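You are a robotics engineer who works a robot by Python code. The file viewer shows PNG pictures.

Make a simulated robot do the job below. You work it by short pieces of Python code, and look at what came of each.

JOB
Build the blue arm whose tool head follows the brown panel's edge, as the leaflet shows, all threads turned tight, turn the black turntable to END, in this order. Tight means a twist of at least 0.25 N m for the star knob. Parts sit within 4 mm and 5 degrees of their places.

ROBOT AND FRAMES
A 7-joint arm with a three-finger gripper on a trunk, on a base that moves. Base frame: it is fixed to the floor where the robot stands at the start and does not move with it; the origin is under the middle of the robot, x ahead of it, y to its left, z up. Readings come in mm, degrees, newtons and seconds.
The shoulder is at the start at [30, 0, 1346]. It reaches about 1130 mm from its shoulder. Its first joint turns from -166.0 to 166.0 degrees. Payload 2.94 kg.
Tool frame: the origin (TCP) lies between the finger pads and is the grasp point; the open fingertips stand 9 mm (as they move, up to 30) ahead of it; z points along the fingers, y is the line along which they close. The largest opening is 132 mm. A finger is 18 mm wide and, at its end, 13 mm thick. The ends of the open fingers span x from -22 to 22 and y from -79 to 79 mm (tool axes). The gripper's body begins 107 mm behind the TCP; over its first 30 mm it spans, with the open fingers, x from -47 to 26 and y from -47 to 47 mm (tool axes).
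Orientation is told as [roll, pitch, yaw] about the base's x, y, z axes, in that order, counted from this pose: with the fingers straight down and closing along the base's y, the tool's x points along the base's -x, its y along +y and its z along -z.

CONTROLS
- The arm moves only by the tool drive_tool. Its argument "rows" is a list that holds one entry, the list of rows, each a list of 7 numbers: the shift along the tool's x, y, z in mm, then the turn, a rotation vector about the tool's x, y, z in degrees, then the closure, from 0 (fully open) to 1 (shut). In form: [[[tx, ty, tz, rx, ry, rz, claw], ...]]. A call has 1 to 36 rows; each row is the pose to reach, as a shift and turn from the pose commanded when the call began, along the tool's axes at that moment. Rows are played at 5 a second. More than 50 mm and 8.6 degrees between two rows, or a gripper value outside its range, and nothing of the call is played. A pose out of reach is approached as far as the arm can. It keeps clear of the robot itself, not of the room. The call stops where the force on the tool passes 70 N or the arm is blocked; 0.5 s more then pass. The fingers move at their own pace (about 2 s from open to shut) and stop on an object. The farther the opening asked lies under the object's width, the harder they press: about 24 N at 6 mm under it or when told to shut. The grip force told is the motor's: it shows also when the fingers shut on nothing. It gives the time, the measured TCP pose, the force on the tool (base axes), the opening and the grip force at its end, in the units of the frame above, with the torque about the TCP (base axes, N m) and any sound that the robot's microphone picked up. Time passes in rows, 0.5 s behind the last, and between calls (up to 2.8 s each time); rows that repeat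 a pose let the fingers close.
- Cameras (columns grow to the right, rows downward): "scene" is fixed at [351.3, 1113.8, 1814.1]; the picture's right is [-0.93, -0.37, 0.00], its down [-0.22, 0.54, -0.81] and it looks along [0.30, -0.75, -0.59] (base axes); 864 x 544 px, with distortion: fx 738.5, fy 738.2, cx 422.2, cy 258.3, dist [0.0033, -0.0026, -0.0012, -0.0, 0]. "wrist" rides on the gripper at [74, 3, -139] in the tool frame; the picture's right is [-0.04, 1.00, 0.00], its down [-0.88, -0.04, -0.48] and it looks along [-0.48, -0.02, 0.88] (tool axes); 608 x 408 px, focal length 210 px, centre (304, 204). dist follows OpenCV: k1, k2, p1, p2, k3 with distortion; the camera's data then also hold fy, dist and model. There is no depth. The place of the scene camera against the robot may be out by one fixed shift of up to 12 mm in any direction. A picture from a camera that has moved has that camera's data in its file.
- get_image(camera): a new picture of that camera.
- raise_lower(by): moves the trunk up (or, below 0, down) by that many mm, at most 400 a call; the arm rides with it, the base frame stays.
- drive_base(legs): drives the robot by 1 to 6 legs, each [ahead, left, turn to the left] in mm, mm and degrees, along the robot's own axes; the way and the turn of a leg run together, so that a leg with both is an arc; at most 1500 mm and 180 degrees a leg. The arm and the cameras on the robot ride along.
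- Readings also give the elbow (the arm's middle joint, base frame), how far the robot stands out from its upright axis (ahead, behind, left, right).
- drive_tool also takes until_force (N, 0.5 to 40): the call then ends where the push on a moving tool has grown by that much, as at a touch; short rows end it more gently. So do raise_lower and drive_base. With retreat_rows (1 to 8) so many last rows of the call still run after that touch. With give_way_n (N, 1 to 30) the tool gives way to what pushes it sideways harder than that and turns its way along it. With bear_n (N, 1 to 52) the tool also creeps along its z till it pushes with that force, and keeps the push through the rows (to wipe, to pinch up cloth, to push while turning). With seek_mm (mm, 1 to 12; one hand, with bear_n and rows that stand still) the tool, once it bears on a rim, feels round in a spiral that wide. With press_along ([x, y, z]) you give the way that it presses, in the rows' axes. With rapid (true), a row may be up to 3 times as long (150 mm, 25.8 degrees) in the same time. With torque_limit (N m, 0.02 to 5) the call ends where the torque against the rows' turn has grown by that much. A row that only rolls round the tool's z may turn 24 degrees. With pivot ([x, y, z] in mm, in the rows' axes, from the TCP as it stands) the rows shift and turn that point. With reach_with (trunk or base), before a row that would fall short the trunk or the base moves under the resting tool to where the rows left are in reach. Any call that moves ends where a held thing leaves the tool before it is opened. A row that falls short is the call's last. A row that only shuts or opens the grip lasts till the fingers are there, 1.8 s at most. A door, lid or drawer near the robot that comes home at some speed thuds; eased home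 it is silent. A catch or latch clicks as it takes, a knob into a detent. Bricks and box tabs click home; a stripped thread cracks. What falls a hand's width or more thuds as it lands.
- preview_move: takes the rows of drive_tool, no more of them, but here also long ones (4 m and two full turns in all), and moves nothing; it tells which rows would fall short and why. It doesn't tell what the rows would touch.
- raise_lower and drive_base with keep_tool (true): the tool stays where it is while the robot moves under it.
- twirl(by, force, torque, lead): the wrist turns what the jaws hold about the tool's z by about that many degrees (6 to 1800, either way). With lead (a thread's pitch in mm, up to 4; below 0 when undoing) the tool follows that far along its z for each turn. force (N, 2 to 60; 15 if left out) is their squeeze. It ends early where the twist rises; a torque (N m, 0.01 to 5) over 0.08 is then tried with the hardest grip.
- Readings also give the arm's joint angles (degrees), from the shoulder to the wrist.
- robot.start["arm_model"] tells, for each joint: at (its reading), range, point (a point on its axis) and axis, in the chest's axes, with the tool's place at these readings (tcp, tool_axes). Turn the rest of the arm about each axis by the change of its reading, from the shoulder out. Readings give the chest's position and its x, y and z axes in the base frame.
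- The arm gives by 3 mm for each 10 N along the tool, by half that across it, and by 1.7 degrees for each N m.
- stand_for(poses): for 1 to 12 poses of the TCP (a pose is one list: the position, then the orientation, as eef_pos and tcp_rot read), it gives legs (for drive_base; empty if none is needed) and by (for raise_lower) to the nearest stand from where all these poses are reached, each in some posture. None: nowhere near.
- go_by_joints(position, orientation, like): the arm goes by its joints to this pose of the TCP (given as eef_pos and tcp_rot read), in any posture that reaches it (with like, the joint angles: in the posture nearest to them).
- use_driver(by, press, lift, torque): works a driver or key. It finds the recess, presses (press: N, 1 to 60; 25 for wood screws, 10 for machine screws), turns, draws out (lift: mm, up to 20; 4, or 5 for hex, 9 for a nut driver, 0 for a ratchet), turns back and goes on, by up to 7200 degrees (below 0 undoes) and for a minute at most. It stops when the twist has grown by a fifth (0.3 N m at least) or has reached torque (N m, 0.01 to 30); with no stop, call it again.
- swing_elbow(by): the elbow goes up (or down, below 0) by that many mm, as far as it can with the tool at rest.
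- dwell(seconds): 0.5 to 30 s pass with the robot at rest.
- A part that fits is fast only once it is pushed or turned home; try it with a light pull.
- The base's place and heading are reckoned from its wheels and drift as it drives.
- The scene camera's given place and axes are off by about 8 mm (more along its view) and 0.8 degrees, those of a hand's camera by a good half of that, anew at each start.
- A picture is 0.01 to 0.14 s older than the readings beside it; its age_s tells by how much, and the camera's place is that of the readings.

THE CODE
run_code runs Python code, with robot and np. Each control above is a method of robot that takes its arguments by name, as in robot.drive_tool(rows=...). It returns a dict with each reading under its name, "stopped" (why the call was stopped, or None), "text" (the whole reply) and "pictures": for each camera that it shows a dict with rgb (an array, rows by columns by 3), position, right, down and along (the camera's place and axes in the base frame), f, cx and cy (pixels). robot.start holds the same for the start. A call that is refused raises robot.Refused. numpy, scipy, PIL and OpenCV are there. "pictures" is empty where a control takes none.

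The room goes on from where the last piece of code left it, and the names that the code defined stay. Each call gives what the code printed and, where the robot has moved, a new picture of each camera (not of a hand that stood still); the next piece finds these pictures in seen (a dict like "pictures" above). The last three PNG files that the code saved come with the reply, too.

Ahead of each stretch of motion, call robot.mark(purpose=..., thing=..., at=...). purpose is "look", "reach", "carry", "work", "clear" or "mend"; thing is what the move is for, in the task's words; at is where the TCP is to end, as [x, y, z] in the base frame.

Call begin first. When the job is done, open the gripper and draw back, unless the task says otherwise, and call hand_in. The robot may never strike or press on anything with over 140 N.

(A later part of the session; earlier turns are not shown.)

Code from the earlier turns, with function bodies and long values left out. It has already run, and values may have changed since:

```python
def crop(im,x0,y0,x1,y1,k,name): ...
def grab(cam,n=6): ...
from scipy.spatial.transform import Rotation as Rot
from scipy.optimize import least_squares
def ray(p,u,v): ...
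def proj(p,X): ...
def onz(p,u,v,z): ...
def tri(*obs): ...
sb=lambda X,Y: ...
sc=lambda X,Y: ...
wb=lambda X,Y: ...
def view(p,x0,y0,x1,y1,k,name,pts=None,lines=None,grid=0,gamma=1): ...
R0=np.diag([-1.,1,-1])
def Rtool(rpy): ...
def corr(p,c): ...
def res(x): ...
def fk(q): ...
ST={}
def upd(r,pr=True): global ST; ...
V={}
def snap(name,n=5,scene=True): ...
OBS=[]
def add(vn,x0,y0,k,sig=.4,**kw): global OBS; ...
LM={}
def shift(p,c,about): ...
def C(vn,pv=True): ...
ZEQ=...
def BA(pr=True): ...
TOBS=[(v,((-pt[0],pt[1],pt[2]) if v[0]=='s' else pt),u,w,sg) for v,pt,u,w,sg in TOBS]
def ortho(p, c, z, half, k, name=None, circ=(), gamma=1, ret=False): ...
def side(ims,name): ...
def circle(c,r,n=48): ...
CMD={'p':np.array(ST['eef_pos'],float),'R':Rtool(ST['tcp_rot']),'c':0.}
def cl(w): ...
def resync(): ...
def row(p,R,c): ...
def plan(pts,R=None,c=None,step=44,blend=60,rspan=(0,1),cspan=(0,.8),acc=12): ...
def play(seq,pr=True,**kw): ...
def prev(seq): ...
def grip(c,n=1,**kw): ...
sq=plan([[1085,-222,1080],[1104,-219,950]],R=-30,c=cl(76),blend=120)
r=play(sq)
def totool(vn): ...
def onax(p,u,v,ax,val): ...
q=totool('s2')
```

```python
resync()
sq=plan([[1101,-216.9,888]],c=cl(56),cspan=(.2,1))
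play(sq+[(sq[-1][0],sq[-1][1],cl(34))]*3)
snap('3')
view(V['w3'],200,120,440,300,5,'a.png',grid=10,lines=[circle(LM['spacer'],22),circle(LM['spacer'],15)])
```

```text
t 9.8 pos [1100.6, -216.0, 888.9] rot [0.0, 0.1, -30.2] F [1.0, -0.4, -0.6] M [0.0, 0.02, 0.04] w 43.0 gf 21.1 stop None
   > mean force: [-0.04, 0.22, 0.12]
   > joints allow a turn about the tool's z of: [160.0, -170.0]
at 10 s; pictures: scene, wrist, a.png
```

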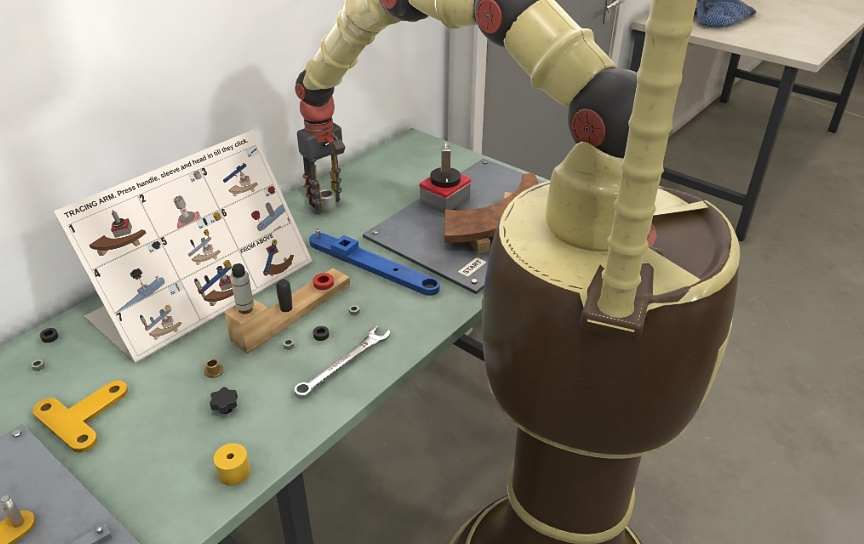

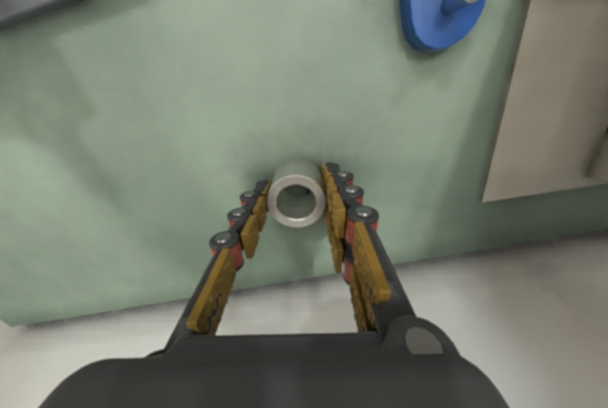

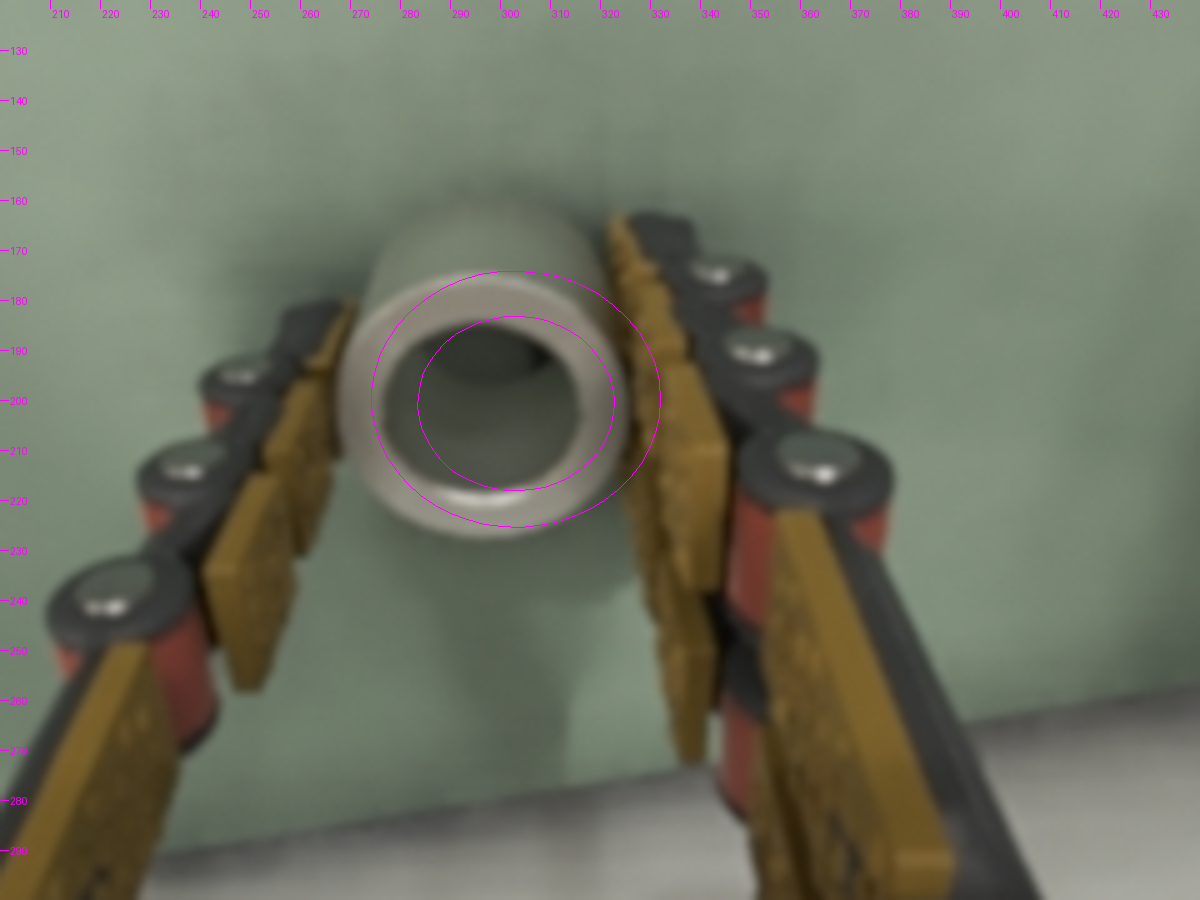

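```python
from scipy.ndimage import map_coordinates, gaussian_filter1d
def samp(p,X,ch=None):
    uv=proj(p,X)-.5; im=p['rgb'].astype(float)
    g=im.mean(2) if ch is None else im@np.array(ch,float)
    return map_coordinates(g,[uv[:,1],uv[:,0]],order=3,mode='nearest')
def fitc(p,c,r,pol,w=3,arc=(0,360),ch=None,fixr=False,n=60,pr=True):
    c=np.array(c,float)
    for it in range(2):
        th=np.radians(np.linspace(*arc,n,endpoint=False)); rs=np.linspace(r-w,r+w,61); D=np.c_[np.cos(th),np.sin(th),0*th]
        X=c+D[:,None,:]*rs[None,:,None]; g=samp(p,X.reshape(-1,3),ch).reshape(n,-1)
        d=gaussian_filter1d(g,2,axis=1,order=1,mode='nearest'); d=np.abs(d) if pol==0 else d*pol
        i=d.argmax(1); E=X[np.arange(n),i][:,:2]; wt=np.clip(d.max(1)/np.median(d.max(1)),0,1)
        o=least_squares(lambda x:np.r_[wt*(np.linalg.norm(E-x[:2],axis=1)-x[2]),(x[2]-r)*(100 if fixr else 0)],[c[0],c[1],r],loss='soft_l1',f_scale=.2)
        c[:2]=o.x[:2]; r=o.x[2]
    if pr: print('circle',c,round(r,2),'med',round(float(np.median(np.abs(o.fun))),2))
    return c,r
q=totool('w3'); fitc(q,[0,0,1.5],15,1); fitc(q,[0,0,1.5],22,-1,ch=(1,-1,0))
fitc(C('w2'),LM['spacer'],15,1); fitc(C('w2'),LM['spacer'],22,-1,ch=(1,-1,0))
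robot.mark(purpose='carry',thing='grey spacer',at=[841,-333,971])
resync()
play(plan([[1090,-222,1075],[878,-316,1085]],R=-45,blend=130,rspan=(.15,1)))
snap('4')
q=totool('w4'); fitc(q,[0,0,1.5],15,1)
view(C('w4'),120,0,520,240,4,'a.png',grid=20,pts=list(LM.values()))
view(C('w4'),220,80,340,200,10,'b.png',grid=10)
view(C('s4'),390,80,490,220,8,'c.png',grid=10)
```

```text
circle [-2.15 -1.75  1.5 ] 14.8 med 0.16
circle [-2.71 -1.43  1.5 ] 22.41 med 0.27
circle [1101.3  -217.48  887.35] 14.41 med 0.12
circle [1101.61 -217.29  887.35] 22.06 med 0.33
t 12.8 pos [879.5, -317.4, 1085.6] rot [-0.1, 0.2, -44.7] F [-0.1, 0.2, -1.1] M [0.01, 0.02, 0.01] w 43.0 gf 20.9 stop None
   > joints allow a turn about the tool's z of: [170.0, -170.0]
circle [ 0.08 -1.94  1.5 ] 15.02 med 0.1
at 13 s; pictures: scene, wrist, a.png, b.png, c.png
```

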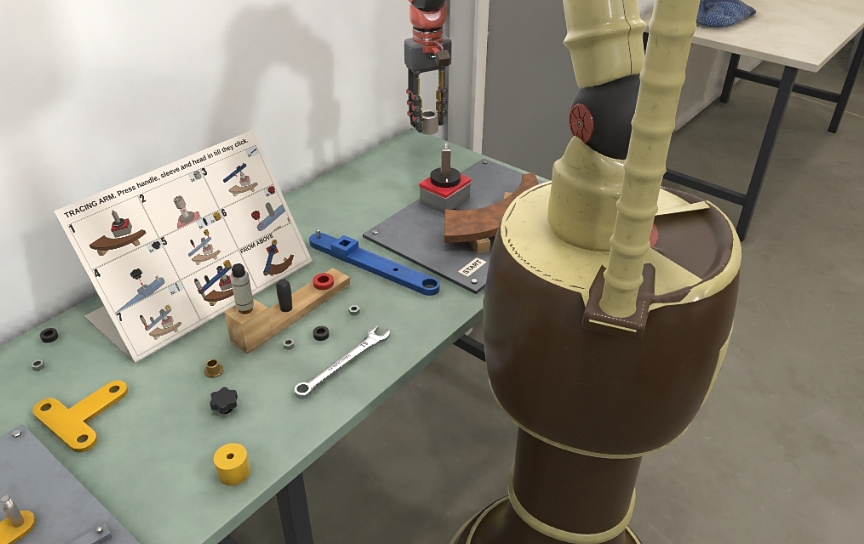

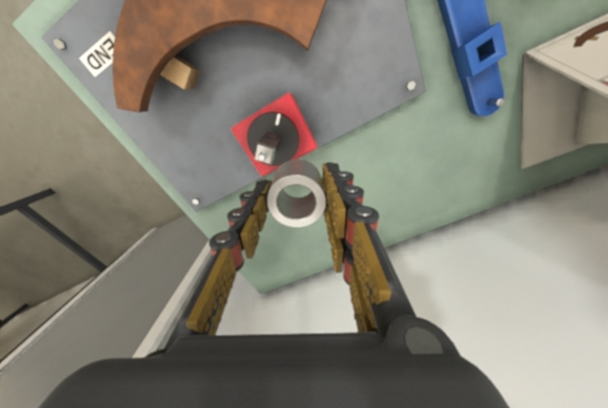

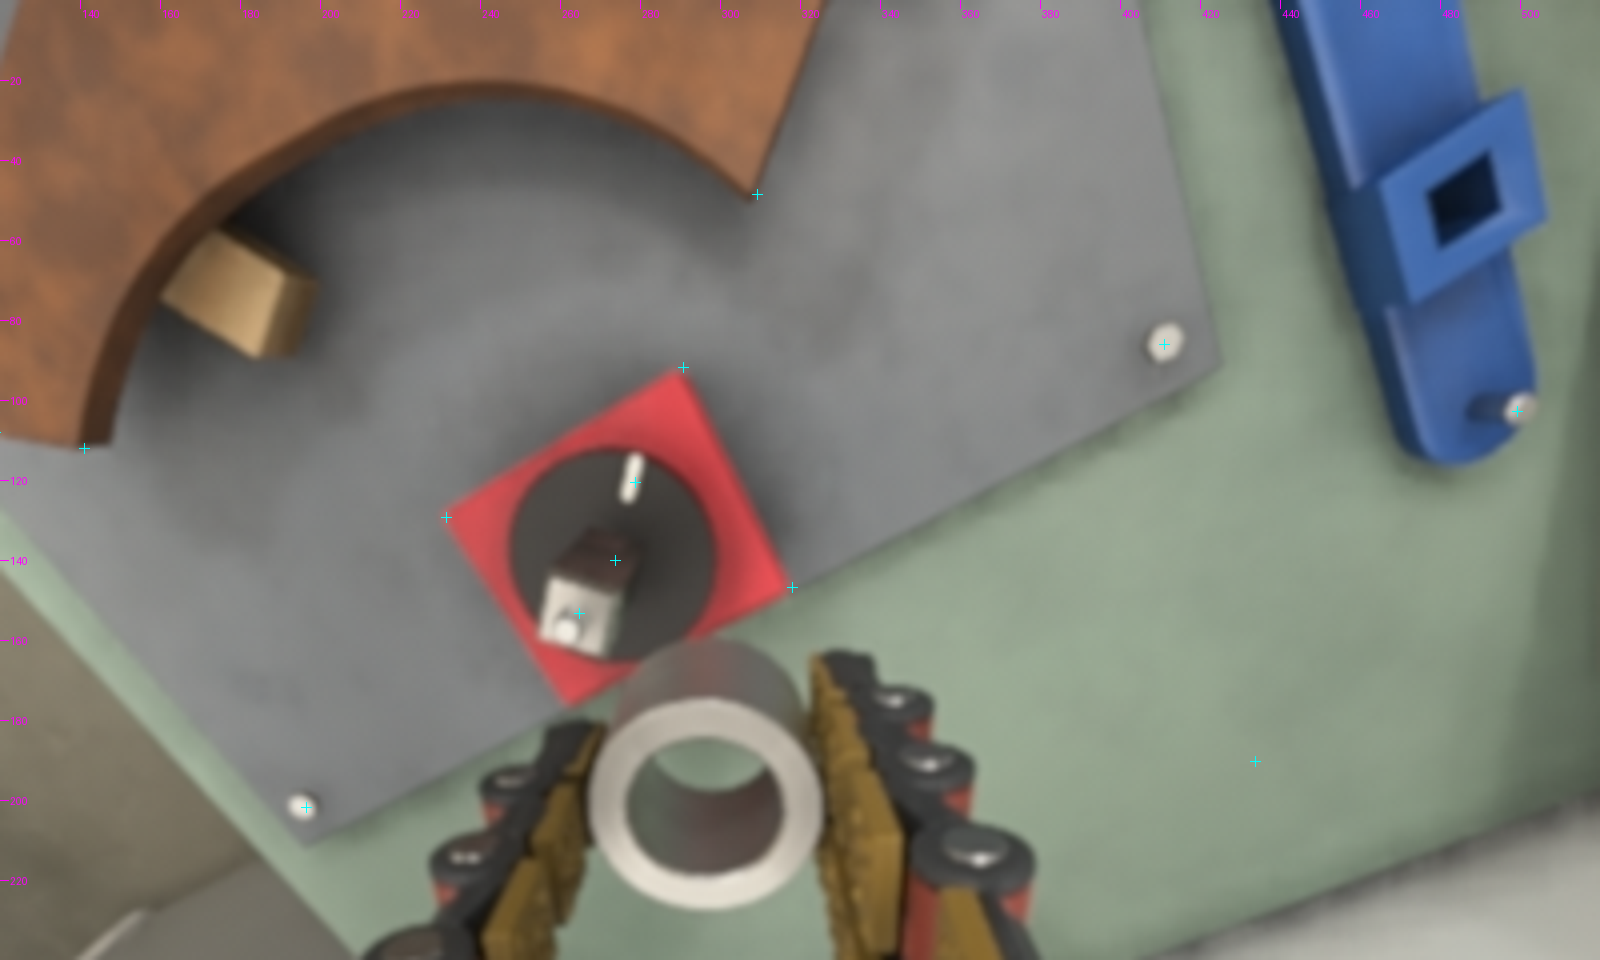

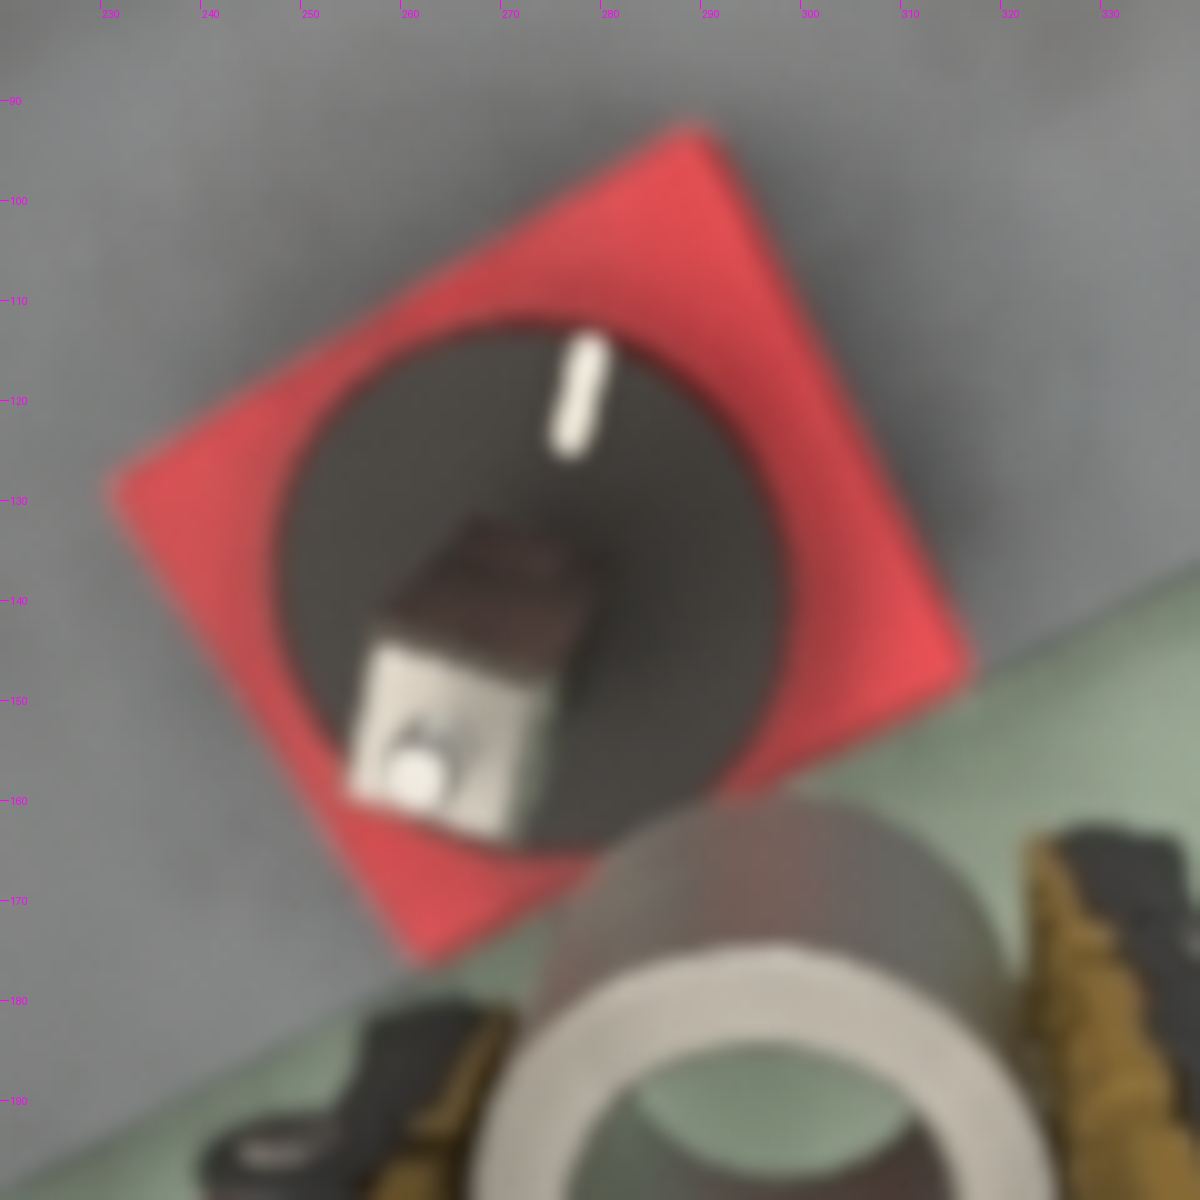

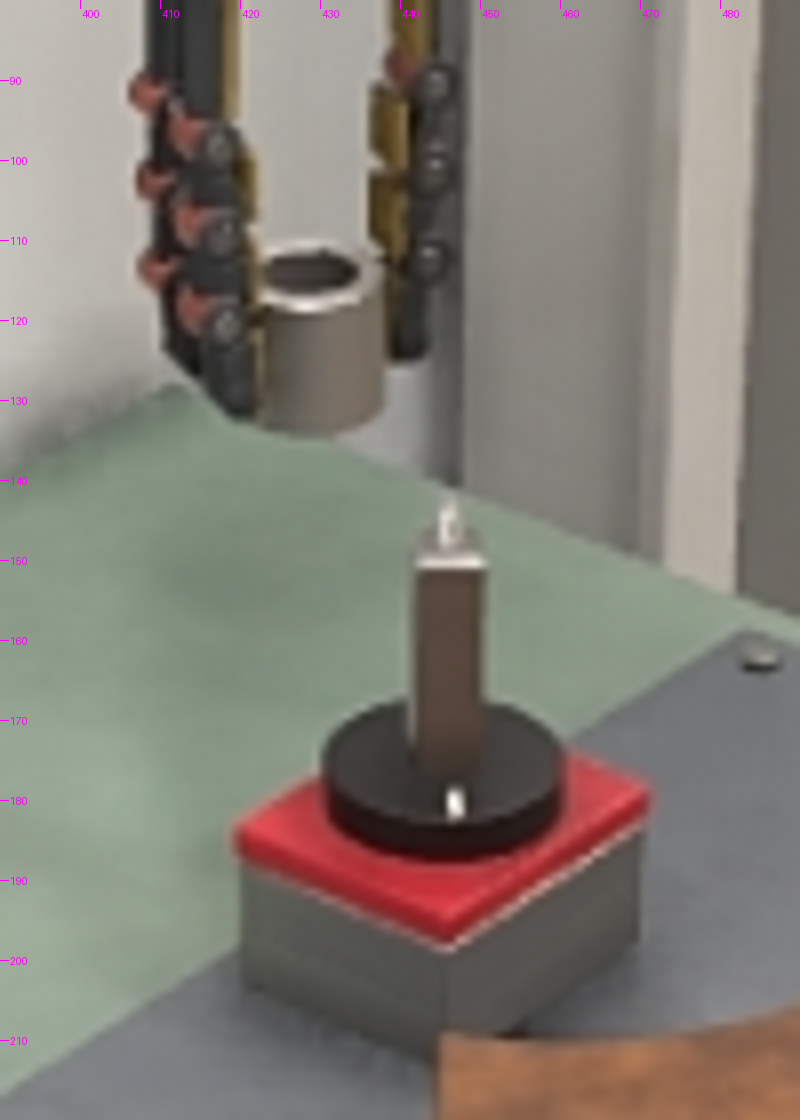

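```python
for v in ['w0','w1','w2','w3','w4']:
    p=V[v]; R=p['R']; print(v,R.T@(p['position']-p['tcp']),np.round(R.T@p['right'],4).tolist(),np.round(R.T@p['along'],4).tolist())
for i in range(3):
    r=robot.get_image(camera='wrist'); print(r.keys(), r['pictures']['wrist']['position'])
print(ST['pictures'].keys(), seen['wrist']['position'])
for c in ST['pictures']: 
    p=ST['pictures'][c]; print(c,p['position'],V['w4']['R'].T@(p['position']-V['w4']['tcp']))
```

```text
w0 [  74.14    4.   -138.27] [-0.0429, 0.9991, -0.0015] [-0.476, -0.0191, 0.8793]
w1 [  75.32    4.88 -138.99] [-0.0437, 0.9991, -0.001] [-0.474, -0.0198, 0.8803]
w2 [  74.71    4.1  -139.87] [-0.0383, 0.9993, -0.0015] [-0.4754, -0.017, 0.8797]
w3 [  73.73    3.4  -140.07] [-0.0417, 0.9992, 0.0016] [-0.4761, -0.0212, 0.8791]
w4 [  75.42    3.12 -139.64] [-0.0431, 0.9991, 0.0004] [-0.4747, -0.0209, 0.8799]
dict_keys(['stopped', 'text', 'taken', 'pictures']) [ 828.6 -262.3 1225.5]
dict_keys(['stopped', 'text', 'taken', 'pictures']) [ 828.6 -262.3 1225.5]
dict_keys(['stopped', 'text', 'taken', 'pictures']) [ 828.6 -262.3 1225.5]
dict_keys([]) [ 828.6 -262.3 1225.5]
at 13 s; pictures: none, as the robot has not moved
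```

```python
def Mof(p):
    M=np.array([p['right'],p['down'],p['along']],float).T; U,_,Vt=np.linalg.svd(M); return U@Vt
ws=['w0','w1','w2','w3','w4']
CTp=np.array([74.3,3.5,-139.2]); CTR=Rot.from_matrix([V[v]['R'].T@Mof(V[v]) for v in ws]).mean().as_matrix()
def fuse(w):
    Rc=Mof(w)@CTR.T; tc=w['position']-Rc@CTp
    R=Rot.from_matrix([Rc,w['R']]).mean(weights=[.6,.4]).as_matrix(); t=.6*tc+.4*w['tcp']
    w['raw']=(tc,w['tcp'].copy()); w['tcp']=t; w['R']=R; w['position']=t+R@CTp; w['right'],w['down'],w['along']=(R@CTR).T
for v in ws:
    fuse(V[v]); V['s'+v[1:]]['tcp']=V[v]['tcp']; V['s'+v[1:]]['R']=V[v]['R']; print(v,V[v]['raw'])
def snap(name,n=5,scene=True):
    w=grab('wrist',n); w['tcp']=np.array(ST['eef_pos']); w['R']=Rtool(ST['tcp_rot']); w['grip']=ST['grip_width']; fuse(w); w['cmd']=(CMD['p'].copy(),CMD['R'].copy())
    V['w'+name]=w
    if scene:
        q=grab('scene',n); q['tcp']=w['tcp']; q['R']=w['R']; V['s'+name]=q
    print('snap',name,'tcp',w['tcp'],'raw',w['raw'][0],'cmd',CMD['p'],'rpy',rpy(w['R']))
def rpy(R): return Rot.from_matrix(R@R0).as_euler('xyz',degrees=True)
def sync(name):
    CMD['p']=V['w'+name]['tcp'].copy(); CMD['R']=V['w'+name]['R'].copy()
add('w4',120,0,4,bBL=(1166,342),bBR=(302,807),apin=(1521,408),p1=(755,192),p3=(80,445),h1=(1380,179),h2=(1522,86),h3=(1549,219),h4=(1413,305),hub=(1465,198))
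add('w4',220,80,10,r1=(982,668),r2=(702,113),r3=(100,487),r4=(422,975),mark=(581,394),ptop=(444,737),stud=(416,777),sig=.3)
add('w1',160,0,5,r4=(436,918),stud=(528,971))
add('s0',400,130,12,stud=(553,155),sig=.6)
add('s0',290,120,4,hub=(218,491),h1=(273,488),h2=(222,519),h3=(164,493),h4=(214,461),sig=.5)
add('w4',0,0,1,bEND=(59.5,44.5),tcb=(263,295),lf3=(521,170),sig=1)
for v in('w1','w4'):
    c,r_=fitc(C(v),LM['disc'],35,1,ch=(1,0,0),arc=(-30,200) if v=='w4' else (60,290)); u=proj(C(v),c)[0]; add(v,0,0,1,disc=u,sig=.5)
BA()
q=totool('w4'); fitc(q,[0,0,1.5],15,1); fitc(q,[0,-1,1.5],22,-1); fitc(q,[0,-1,41.5],22,1,ch=(-1,1,0),arc=(-10,60),fixr=True); fitc(q,[0,-1,41.5],15,-1,ch=(-1,1,0),arc=(130,230),fixr=True)
def sqr(c,a,h):
    t=np.radians(a+45+90*np.arange(5)); return np.array(c)+h*2**.5*np.c_[np.cos(t),np.sin(t),0*t]
d=LM['mark']-LM['disc']; print(np.degrees(np.arctan2(d[1],d[0])))
pc=LM['ptop']
view(C('w4'),235,100,310,175,14,'a.png',lines=[sqr(pc,114,10),sqr([*pc[:2],LM['disc'][2]],114,10),circle([*pc[:2],LM['disc'][2]],35),circle([*pc[:2],LM['stud'][2]],3)])
view(q,250,140,350,240,10,'b.png',lines=[circle([0,-1,1.5],15),circle([0,-1,1.5],22),circle([0,-1,41.5],15),circle([0,-1,41.5],22)])
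```

```text
w0 (array([ 370.68, -379.42, 1187.43]), array([ 370.4, -380. , 1188.3]))
w1 (array([ 769.19, -272.05, 1187.09]), array([ 770.4, -273.4, 1187.4]))
w2 (array([1102.98, -215.53,  950.17]), array([1102.8, -216.6,  949.5]))
w3 (array([1101.03, -216.67,  889.85]), array([1100.6, -216. ,  888.9]))
w4 (array([ 878.23, -316.96, 1086.01]), array([ 879.5, -317.4, 1085.6]))
circle [ 839.29 -332.53  929.31] 35.44 med 0.29
circle [ 840.97 -332.13  929.31] 35.36 med 0.19
cost 40.4 n 128 cs [13.36  6.69 16.81 -0.5   0.36  0.55] cw [ 5.94 -0.38  2.1   0.07 -0.12 -0.36]
  big ('ring', 'w0') [0.37 1.12]
  big ('r3', 'w0') [ 0.73 -1.08]
  big ('tcb', 'w4') [-1.54 -1.97]
  big ('lf3', 'w4') [ 0.58 -1.44]
  big ('disc', 'w1') [0.26 1.26]
w0 [ 0.63 -2.52  0.14  0.   -0.02 -0.04]
w1 [-0.17  0.39  0.12  0.03  0.04  0.05]
w2 [ 0.15 -0.1   0.26 -0.05  0.   -0.  ]
w4 [ 0.03 -0.23 -0.47  0.    0.02 -0.02]
bEND [ 541.9  -451.76  860.71]
bBR [ 806.76 -543.83  860.52]
bBL [ 943.52 -144.68  860.82]
tc [ 475.01 -478.79  847.31]
p1 [ 803.96 -221.96  906.74]
p2 [ 769.5  -124.45  906.79]
p3 [ 682.02 -433.88  906.83]
p4 [ 657.17 -450.92  906.54]
yel [884.6  525.15 886.5 ]
ring [864.42 337.5  857.34]
mark [ 829.35 -306.8   929.62]
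T1 [1171.25  453.98  856.48]
T2 [1145.11  562.41  856.52]
bST [678.13 -53.77 861.04]
spacer [1100.95 -215.61  887.09]
ahole [843.61 -30.25 862.19]
aend [760.35 -11.11 862.03]
apin [1048.93  -75.8   882.53]
nut1 [873.93 108.81 856.78]
r1 [ 895.91 -298.35  910.93]
r2 [ 818.52 -272.39  910.99]
r3 [ 787.34 -365.59  911.1 ]
ptop [ 841.53 -332.11  998.47]
disc [ 841.05 -330.7   929.21]
nut2 [947.15 240.66 856.83]
knob [970.48 416.19 870.41]
lf1 [1182.59  383.59  853.12]
lf2 [1324.35  327.84 1113.43]
headtop [1020.2   251.41 1018.  ]
lf3 [1209.67  -77.92  848.48]
tcb [1066.6  -673.88  850.98]
h1 [950.12 -74.81 877.05]
h2 [959.52 -34.62 880.18]
h3 [999.89 -44.03 881.25]
h4 [991.37 -85.07 878.62]
hub [974.97 -59.07 878.91]
r4 [ 865.6  -393.5   908.77]
stud [ 841.68 -332.44 1013.4 ]
circle [0.17 0.18 1.5 ] 14.89 med 0.1
circle [-0.04  0.26  1.5 ] 22.04 med 0.1
circle [ 1.01 -2.4  41.5 ] 22.0 med 0.4
circle [-1.05  0.51 41.5 ] 15.0 med 0.21
116.08522865183936
at 13 s; pictures: a.png, b.png
```

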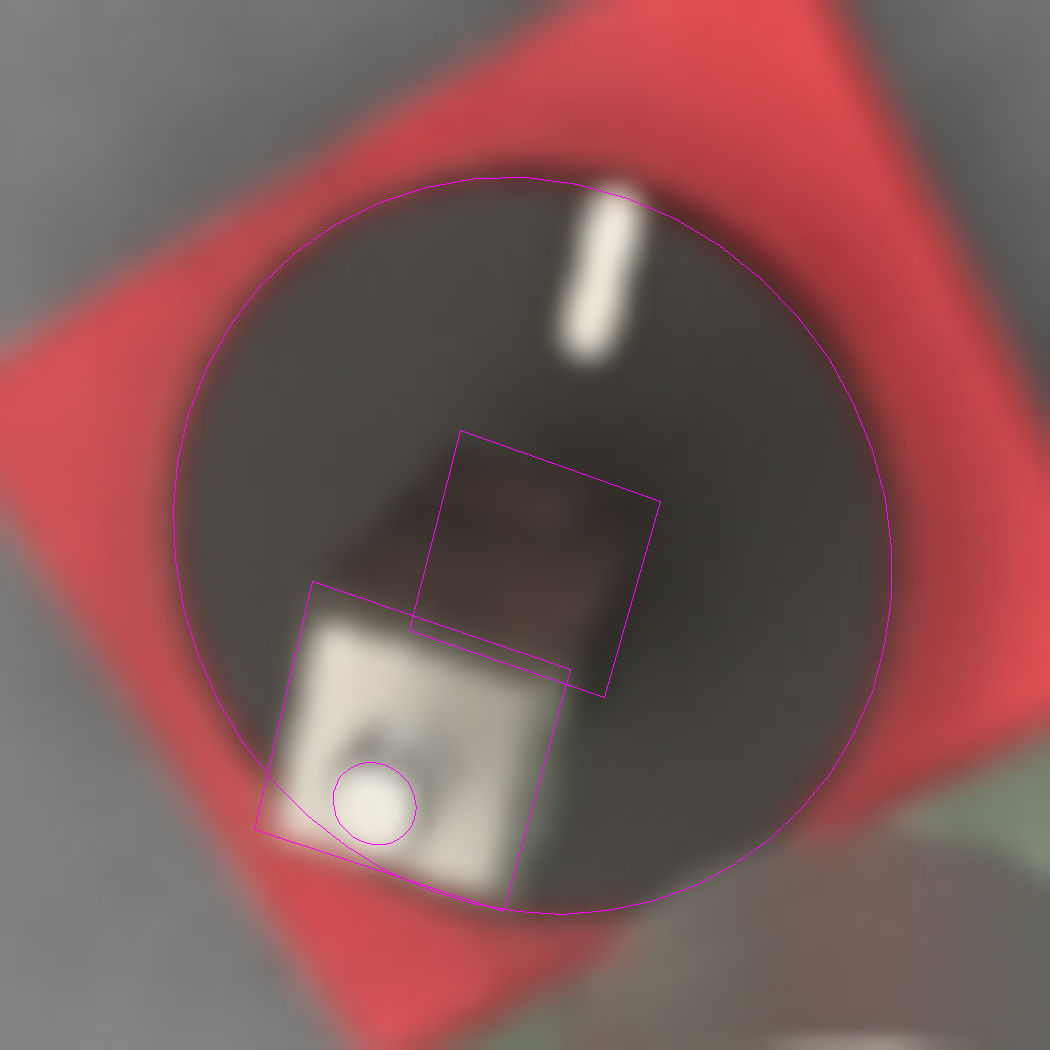

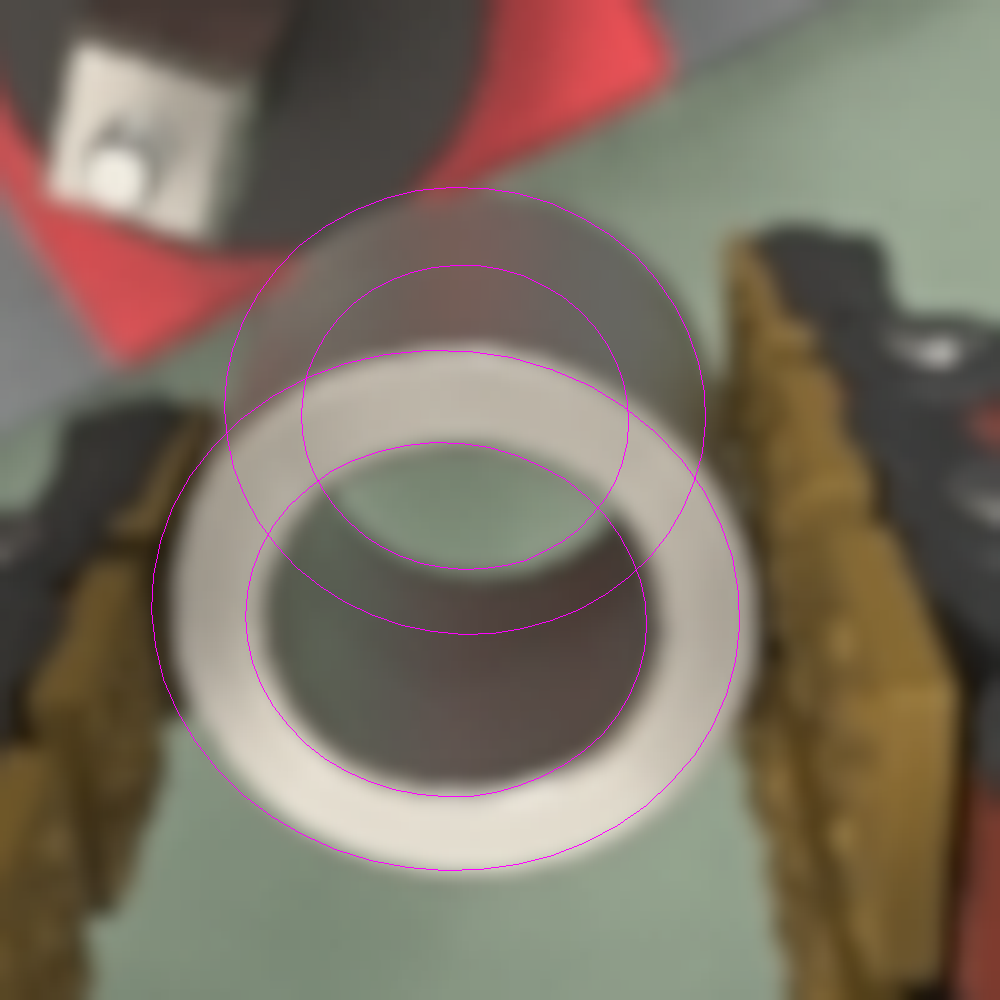

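```python
sync('4')
PC=np.array([841.5,-331.8])
play(plan([[*PC,1072],[*PC,1047]],R=-45,blend=12,acc=8))
play(plan([[*PC,966]],step=5),until_force=6)
snap('5')
view(C('w5'),200,100,400,280,5,'a.png',grid=10,pts=[LM['ptop'],LM['stud']])
view(C('s5'),390,100,490,220,8,'c.png',grid=10)
```

```text
t 14.3 pos [842.6, -332.1, 1046.9] rot [-0.2, 0.0, -45.3] F [1.0, 0.2, -0.4] M [-0.02, 0.02, -0.01] w 43.0 gf 21.0 stop None
   > joints allow a turn about the tool's z of: [170.0, -170.0]
t 18.4 pos [842.4, -333.1, 971.6] rot [0.1, -0.2, -45.2] F [-0.2, -0.8, 0.6] M [-0.01, 0.02, 0.01] w 43.0 gf 20.8 stop stopped in row 17: the force on the tool changed by as much as was asked; the commanded pose now lies on the row's line, as far along as the tool got
   > joints allow a turn about the tool's z of: [170.0, -170.0]
   > stopped in row 17: the force on the tool changed by as much as was asked; the commanded pose now lies on the row's line, as far along as the tool got
snap 5 tcp [ 842.1 -332.6  971.2] raw [ 841.9  -332.26  970.93] cmd [ 842.43 -332.98  971.42] rpy [  0.15  -0.24 -45.29]
at 18 s; pictures: scene, wrist, a.png, c.png
```

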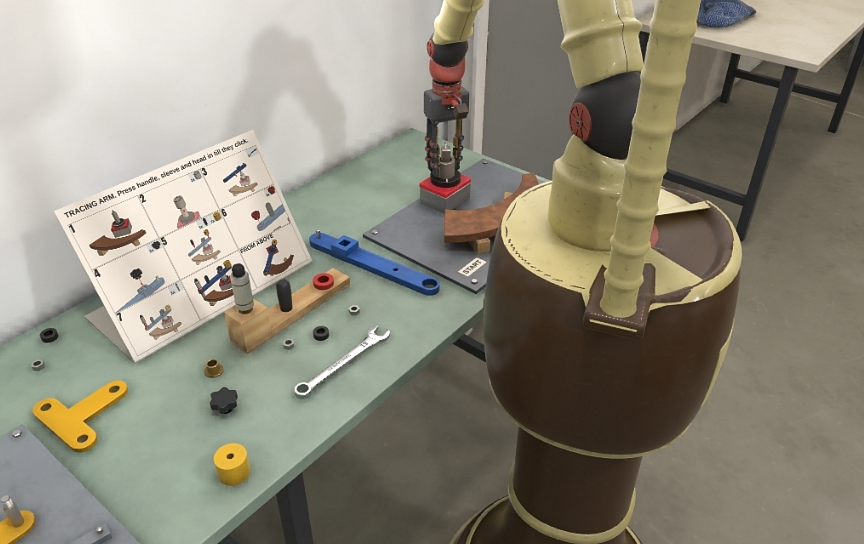

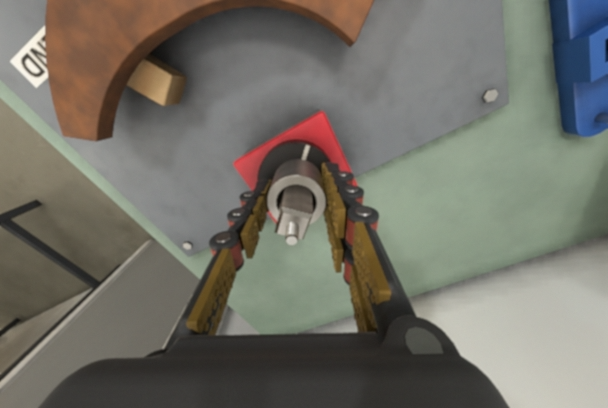

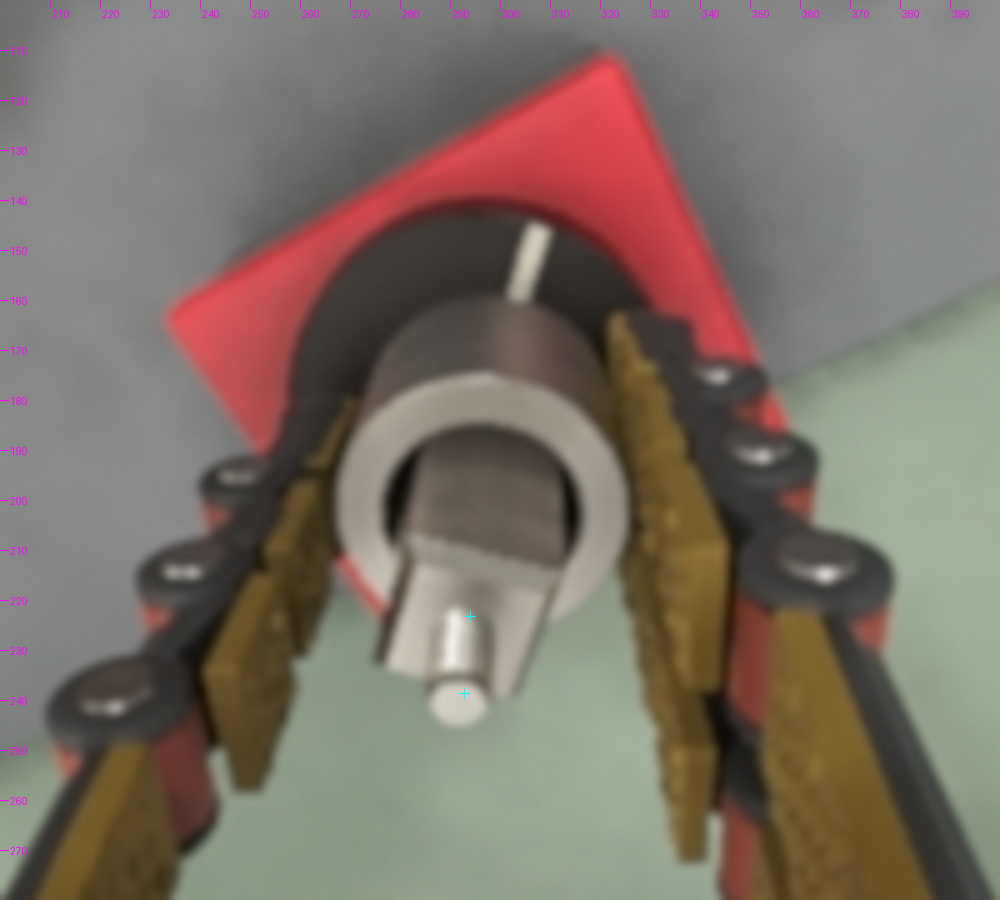

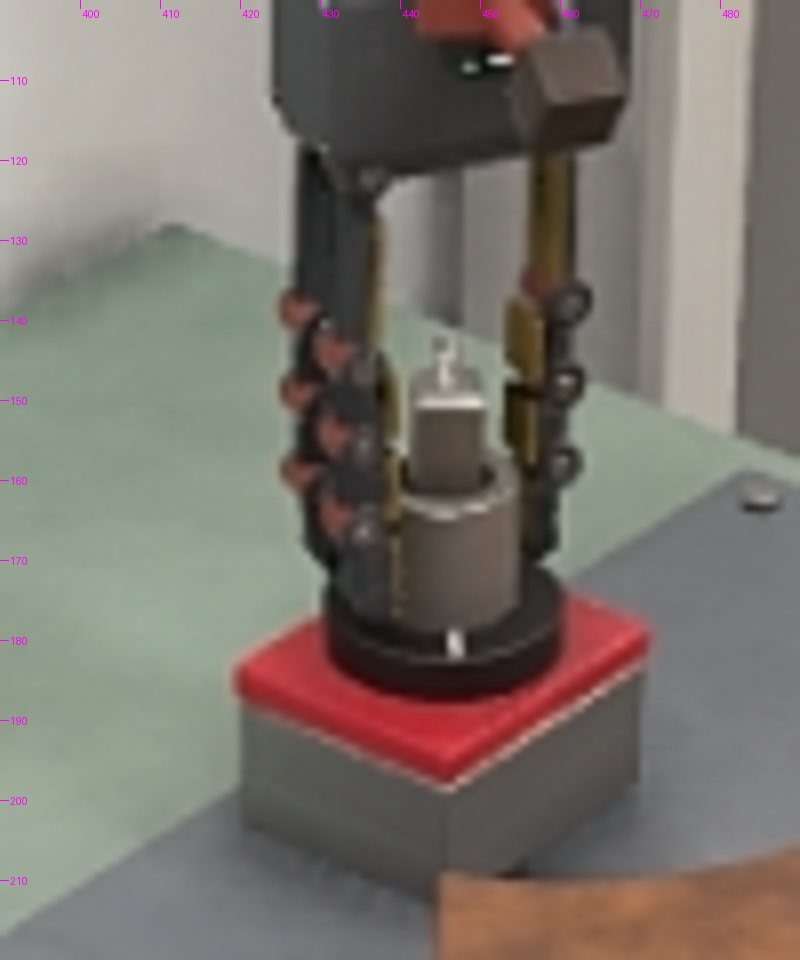

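```python
add('w5',200,100,5,stud=(458,703),r2=(620,54),r3=(160,321),sig=.3)
def blob(p,u,v,r=5,sgn=1):
    g=p['rgb'].astype(float).mean(2)*sgn
    for _ in range(4):
        yy,xx=np.mgrid[:g.shape[0],:g.shape[1]]; d=np.hypot(xx+.5-u,yy+.5-v); m=d<r
        bg=np.median(g[(d>=r)&(d<r+2)]); w=np.clip((g-bg)/(np.percentile(g[m],90)-bg),.3,.7)-.3; w*=m
        u,v=(w*(xx+.5)).sum()/w.sum(),(w*(yy+.5)).sum()/w.sum()
    return u,v
add('w5',0,0,1,bBL=blob(V['w5'],490,95.5,10),bBR=blob(V['w5'],187,246,7))
OBS=[o for o in OBS if o[0] not in('tcb','disc')]
ZEQ+=[('r1','r4'),('h1','h2'),('h1','h3'),('h1','h4'),('h1','hub')]
BA(['stud','ptop','hub','h1','h2','h3','h4','ahole','aend','apin','mark','r1','r2','r3','r4'])
def fitl(p,A,B,pol,w=2.5,ch=None,n=25):
    A=np.array(A,float);B=np.array(B,float); d=(B-A)/np.linalg.norm(B-A); nn=np.array([-d[1],d[0],0]); rs=np.linspace(-w,w,101); t=np.linspace(0,1,n)
    X=A+(B-A)*t[:,None,None]+nn*rs[None,:,None]; g=samp(p,X.reshape(-1,3),ch).reshape(n,-1)
    e=gaussian_filter1d(g,3,axis=1,order=1,mode='nearest'); e=np.abs(e) if pol==0 else e*pol
    off=rs[e.argmax(1)]; o=least_squares(lambda x:x[0]+x[1]*t-off,[0,0],loss='soft_l1',f_scale=.2)
    A2=A+nn*o.x[0];B2=B+nn*(o.x[0]+o.x[1]); return A2,B2,round(float(np.degrees(np.arctan2(*(B2-A2)[1::-1]))),2)
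pc=np.array([*LM['stud'][:2],998.]); 
for v in('w5',):
    m=onz(C(v),200+539/5,100+227/5,929.8); d=m-pc; print(m,np.degrees(np.arctan2(d[1],d[0])))
    a=onz(C(v),200+408/5,100+534/5,996.5); b=onz(C(v),200+563/5,100+571/5,996.5); print(a,b,np.linalg.norm(a-b),np.degrees(np.arctan2(*(b-a)[1::-1]))+90)
d=LM['r2']-LM['r1']+LM['r3']-LM['r4']; print('box',np.degrees(np.arctan2(d[1],d[0])),(LM['r1']+LM['r2']+LM['r3']+LM['r4'])/4)
for k in('p1','p2','p3','p4','mark'):
    d=LM[k]-pc; print(k,np.degrees(np.arctan2(d[1],d[0]))%360,np.linalg.norm(d[:2]))
for k in('ahole','aend','apin'):
    d=LM[k]-LM['hub']; print(k,np.degrees(np.arctan2(d[1],d[0]))%360,np.linalg.norm(d[:2]))
view(C('w5'),255,135,335,255,10,'a.png',lines=[sqr([*pc[:2],996.5],115,10),sqr([*pc[:2],998.5],115,8),circle([*pc[:2],929.5],35),circle([*pc[:2],969.5],22),circle(LM['stud'],3.3),[[*pc[:2],929.8],[pc[0]+35*np.cos(np.radians(115)),pc[1]+35*np.sin(np.radians(115)),929.8]]])
```

```text
cost 42.1 n 136 cs [14.42  7.88 20.27 -0.42  0.34  0.51] cw [ 5.77 -0.98  2.08  0.01 -0.11 -0.43]
  big ('ring', 'w0') [0.33 1.12]
  big ('r3', 'w0') [ 0.67 -1.07]
  big ('lf3', 'w4') [ 0.7  -1.47]
w0 [ 1.54 -3.05  0.15 -0.02 -0.02 -0.04]
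w1 [-0.09  0.22  0.23 -0.    0.03  0.04]
w2 [-0.02 -0.21  0.11 -0.01  0.01 -0.01]
w4 [ 0.21 -0.54 -0.08 -0.04 -0.01 -0.01]
w5 [-0.07  0.67 -0.38  0.03 -0.01  0.01]
stud [ 841.57 -332.97 1013.01]
ptop [ 841.42 -332.36  999.06]
hub [974.25 -59.95 879.61]
h1 [948.98 -76.55 879.67]
h2 [959.08 -35.08 879.95]
h3 [999.67 -44.08 880.38]
h4 [990.59 -85.92 879.55]
ahole [843.22 -31.2  862.78]
aend [760.09 -12.2  862.61]
apin [1048.21  -76.43  883.18]
mark [ 829.22 -307.09  931.05]
r1 [ 895.71 -298.71  911.77]
r2 [ 818.8  -273.05  911.86]
r3 [ 787.4  -366.21  911.99]
r4 [ 865.32 -392.92  911.68]
[ 825.81 -301.01  929.8 ] 116.25431408252742
[ 828.09 -328.09  996.5 ] [ 845.56 -319.12  996.5 ] 19.639940839432906 117.17638884638559
box 161.31041088535554 [ 841.81 -332.72  911.83]
p1 108.87419699748882 116.61961075400308
p2 109.19220481130483 219.9094113826371
p3 212.48779584192593 188.7570471512674
p4 212.74604384301637 218.8213095680995
mark 115.51946292418894 28.679331334724093
ahole 167.62357753094685 134.1502195769471
aend 167.43050195835517 219.41974309133488
apin 347.4394842426668 75.76689236476287
at 18 s; pictures: a.png
```

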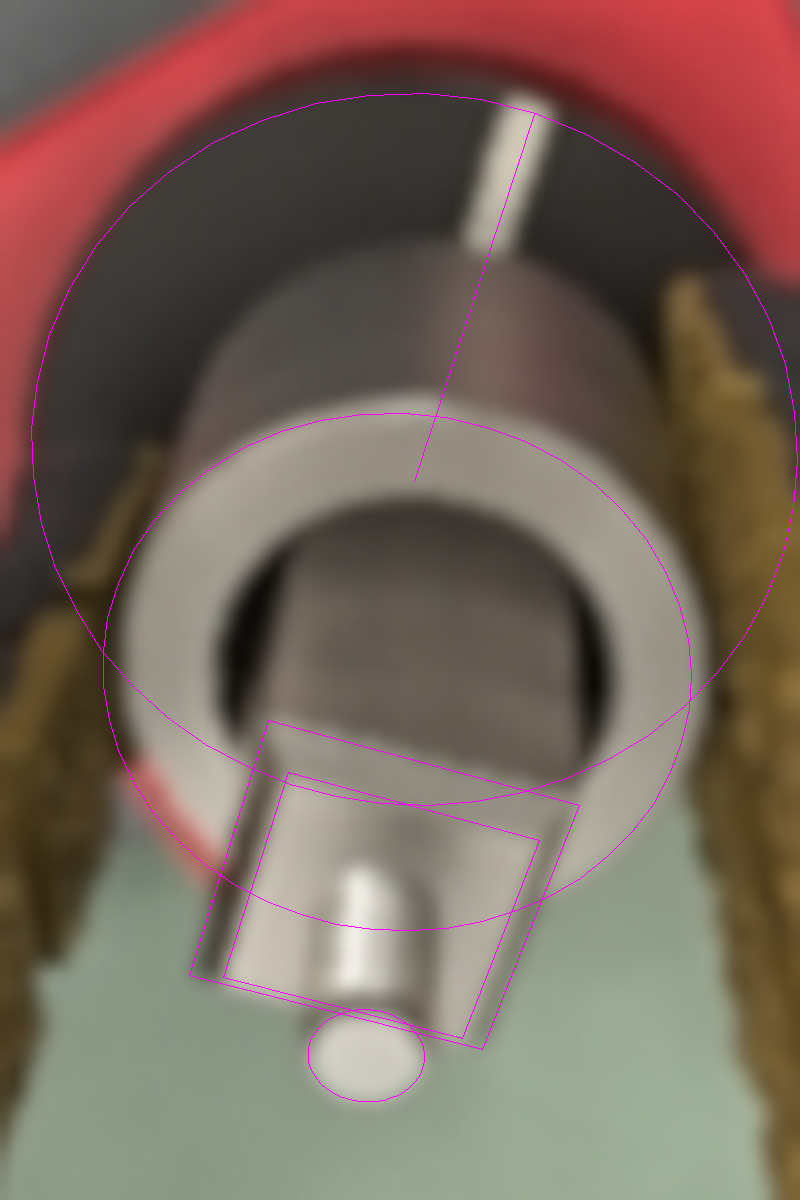

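```python
sync('5')
def U(a): return np.array([np.cos(np.radians(a)),np.sin(np.radians(a))])
G=LM['hub'][:2]+50*U(167.5); print(G)
robot.mark(purpose='clear',thing='grey spacer',at=[842,-332,1060])
grip(cl(66),pr=False)
robot.mark(purpose='reach',thing='blue arm',at=[*G,879])
play(plan([[*CMD['p'][:2],1090],[*G,1040],[*G,925]],R=-12.5,blend=[40,90],rspan=(.2,.85)))
snap('6')
view(C('w6'),170,0,470,280,5,'a.png',grid=20,pts=list(LM.values()))
view(C('s6'),290,150,460,310,6,'c.png',grid=10)
```

```text
[925.44 -49.13]
t 23.4 pos [924.8, -50.0, 923.8] rot [-0.2, 0.0, -12.2] F [0.4, -0.1, 0.0] M [0.03, -0.01, -0.01] w 65.7 gf 0.1 stop None
   > joints allow a turn about the tool's z of: [170.0, -160.0]
snap 6 tcp [924.69 -49.22 924.35] raw [924.62 -48.7  924.72] cmd [925.44 -49.13 925.  ] rpy [ -0.26   0.04 -12.26]
at 23 s; pictures: scene, wrist, a.png, c.png
```

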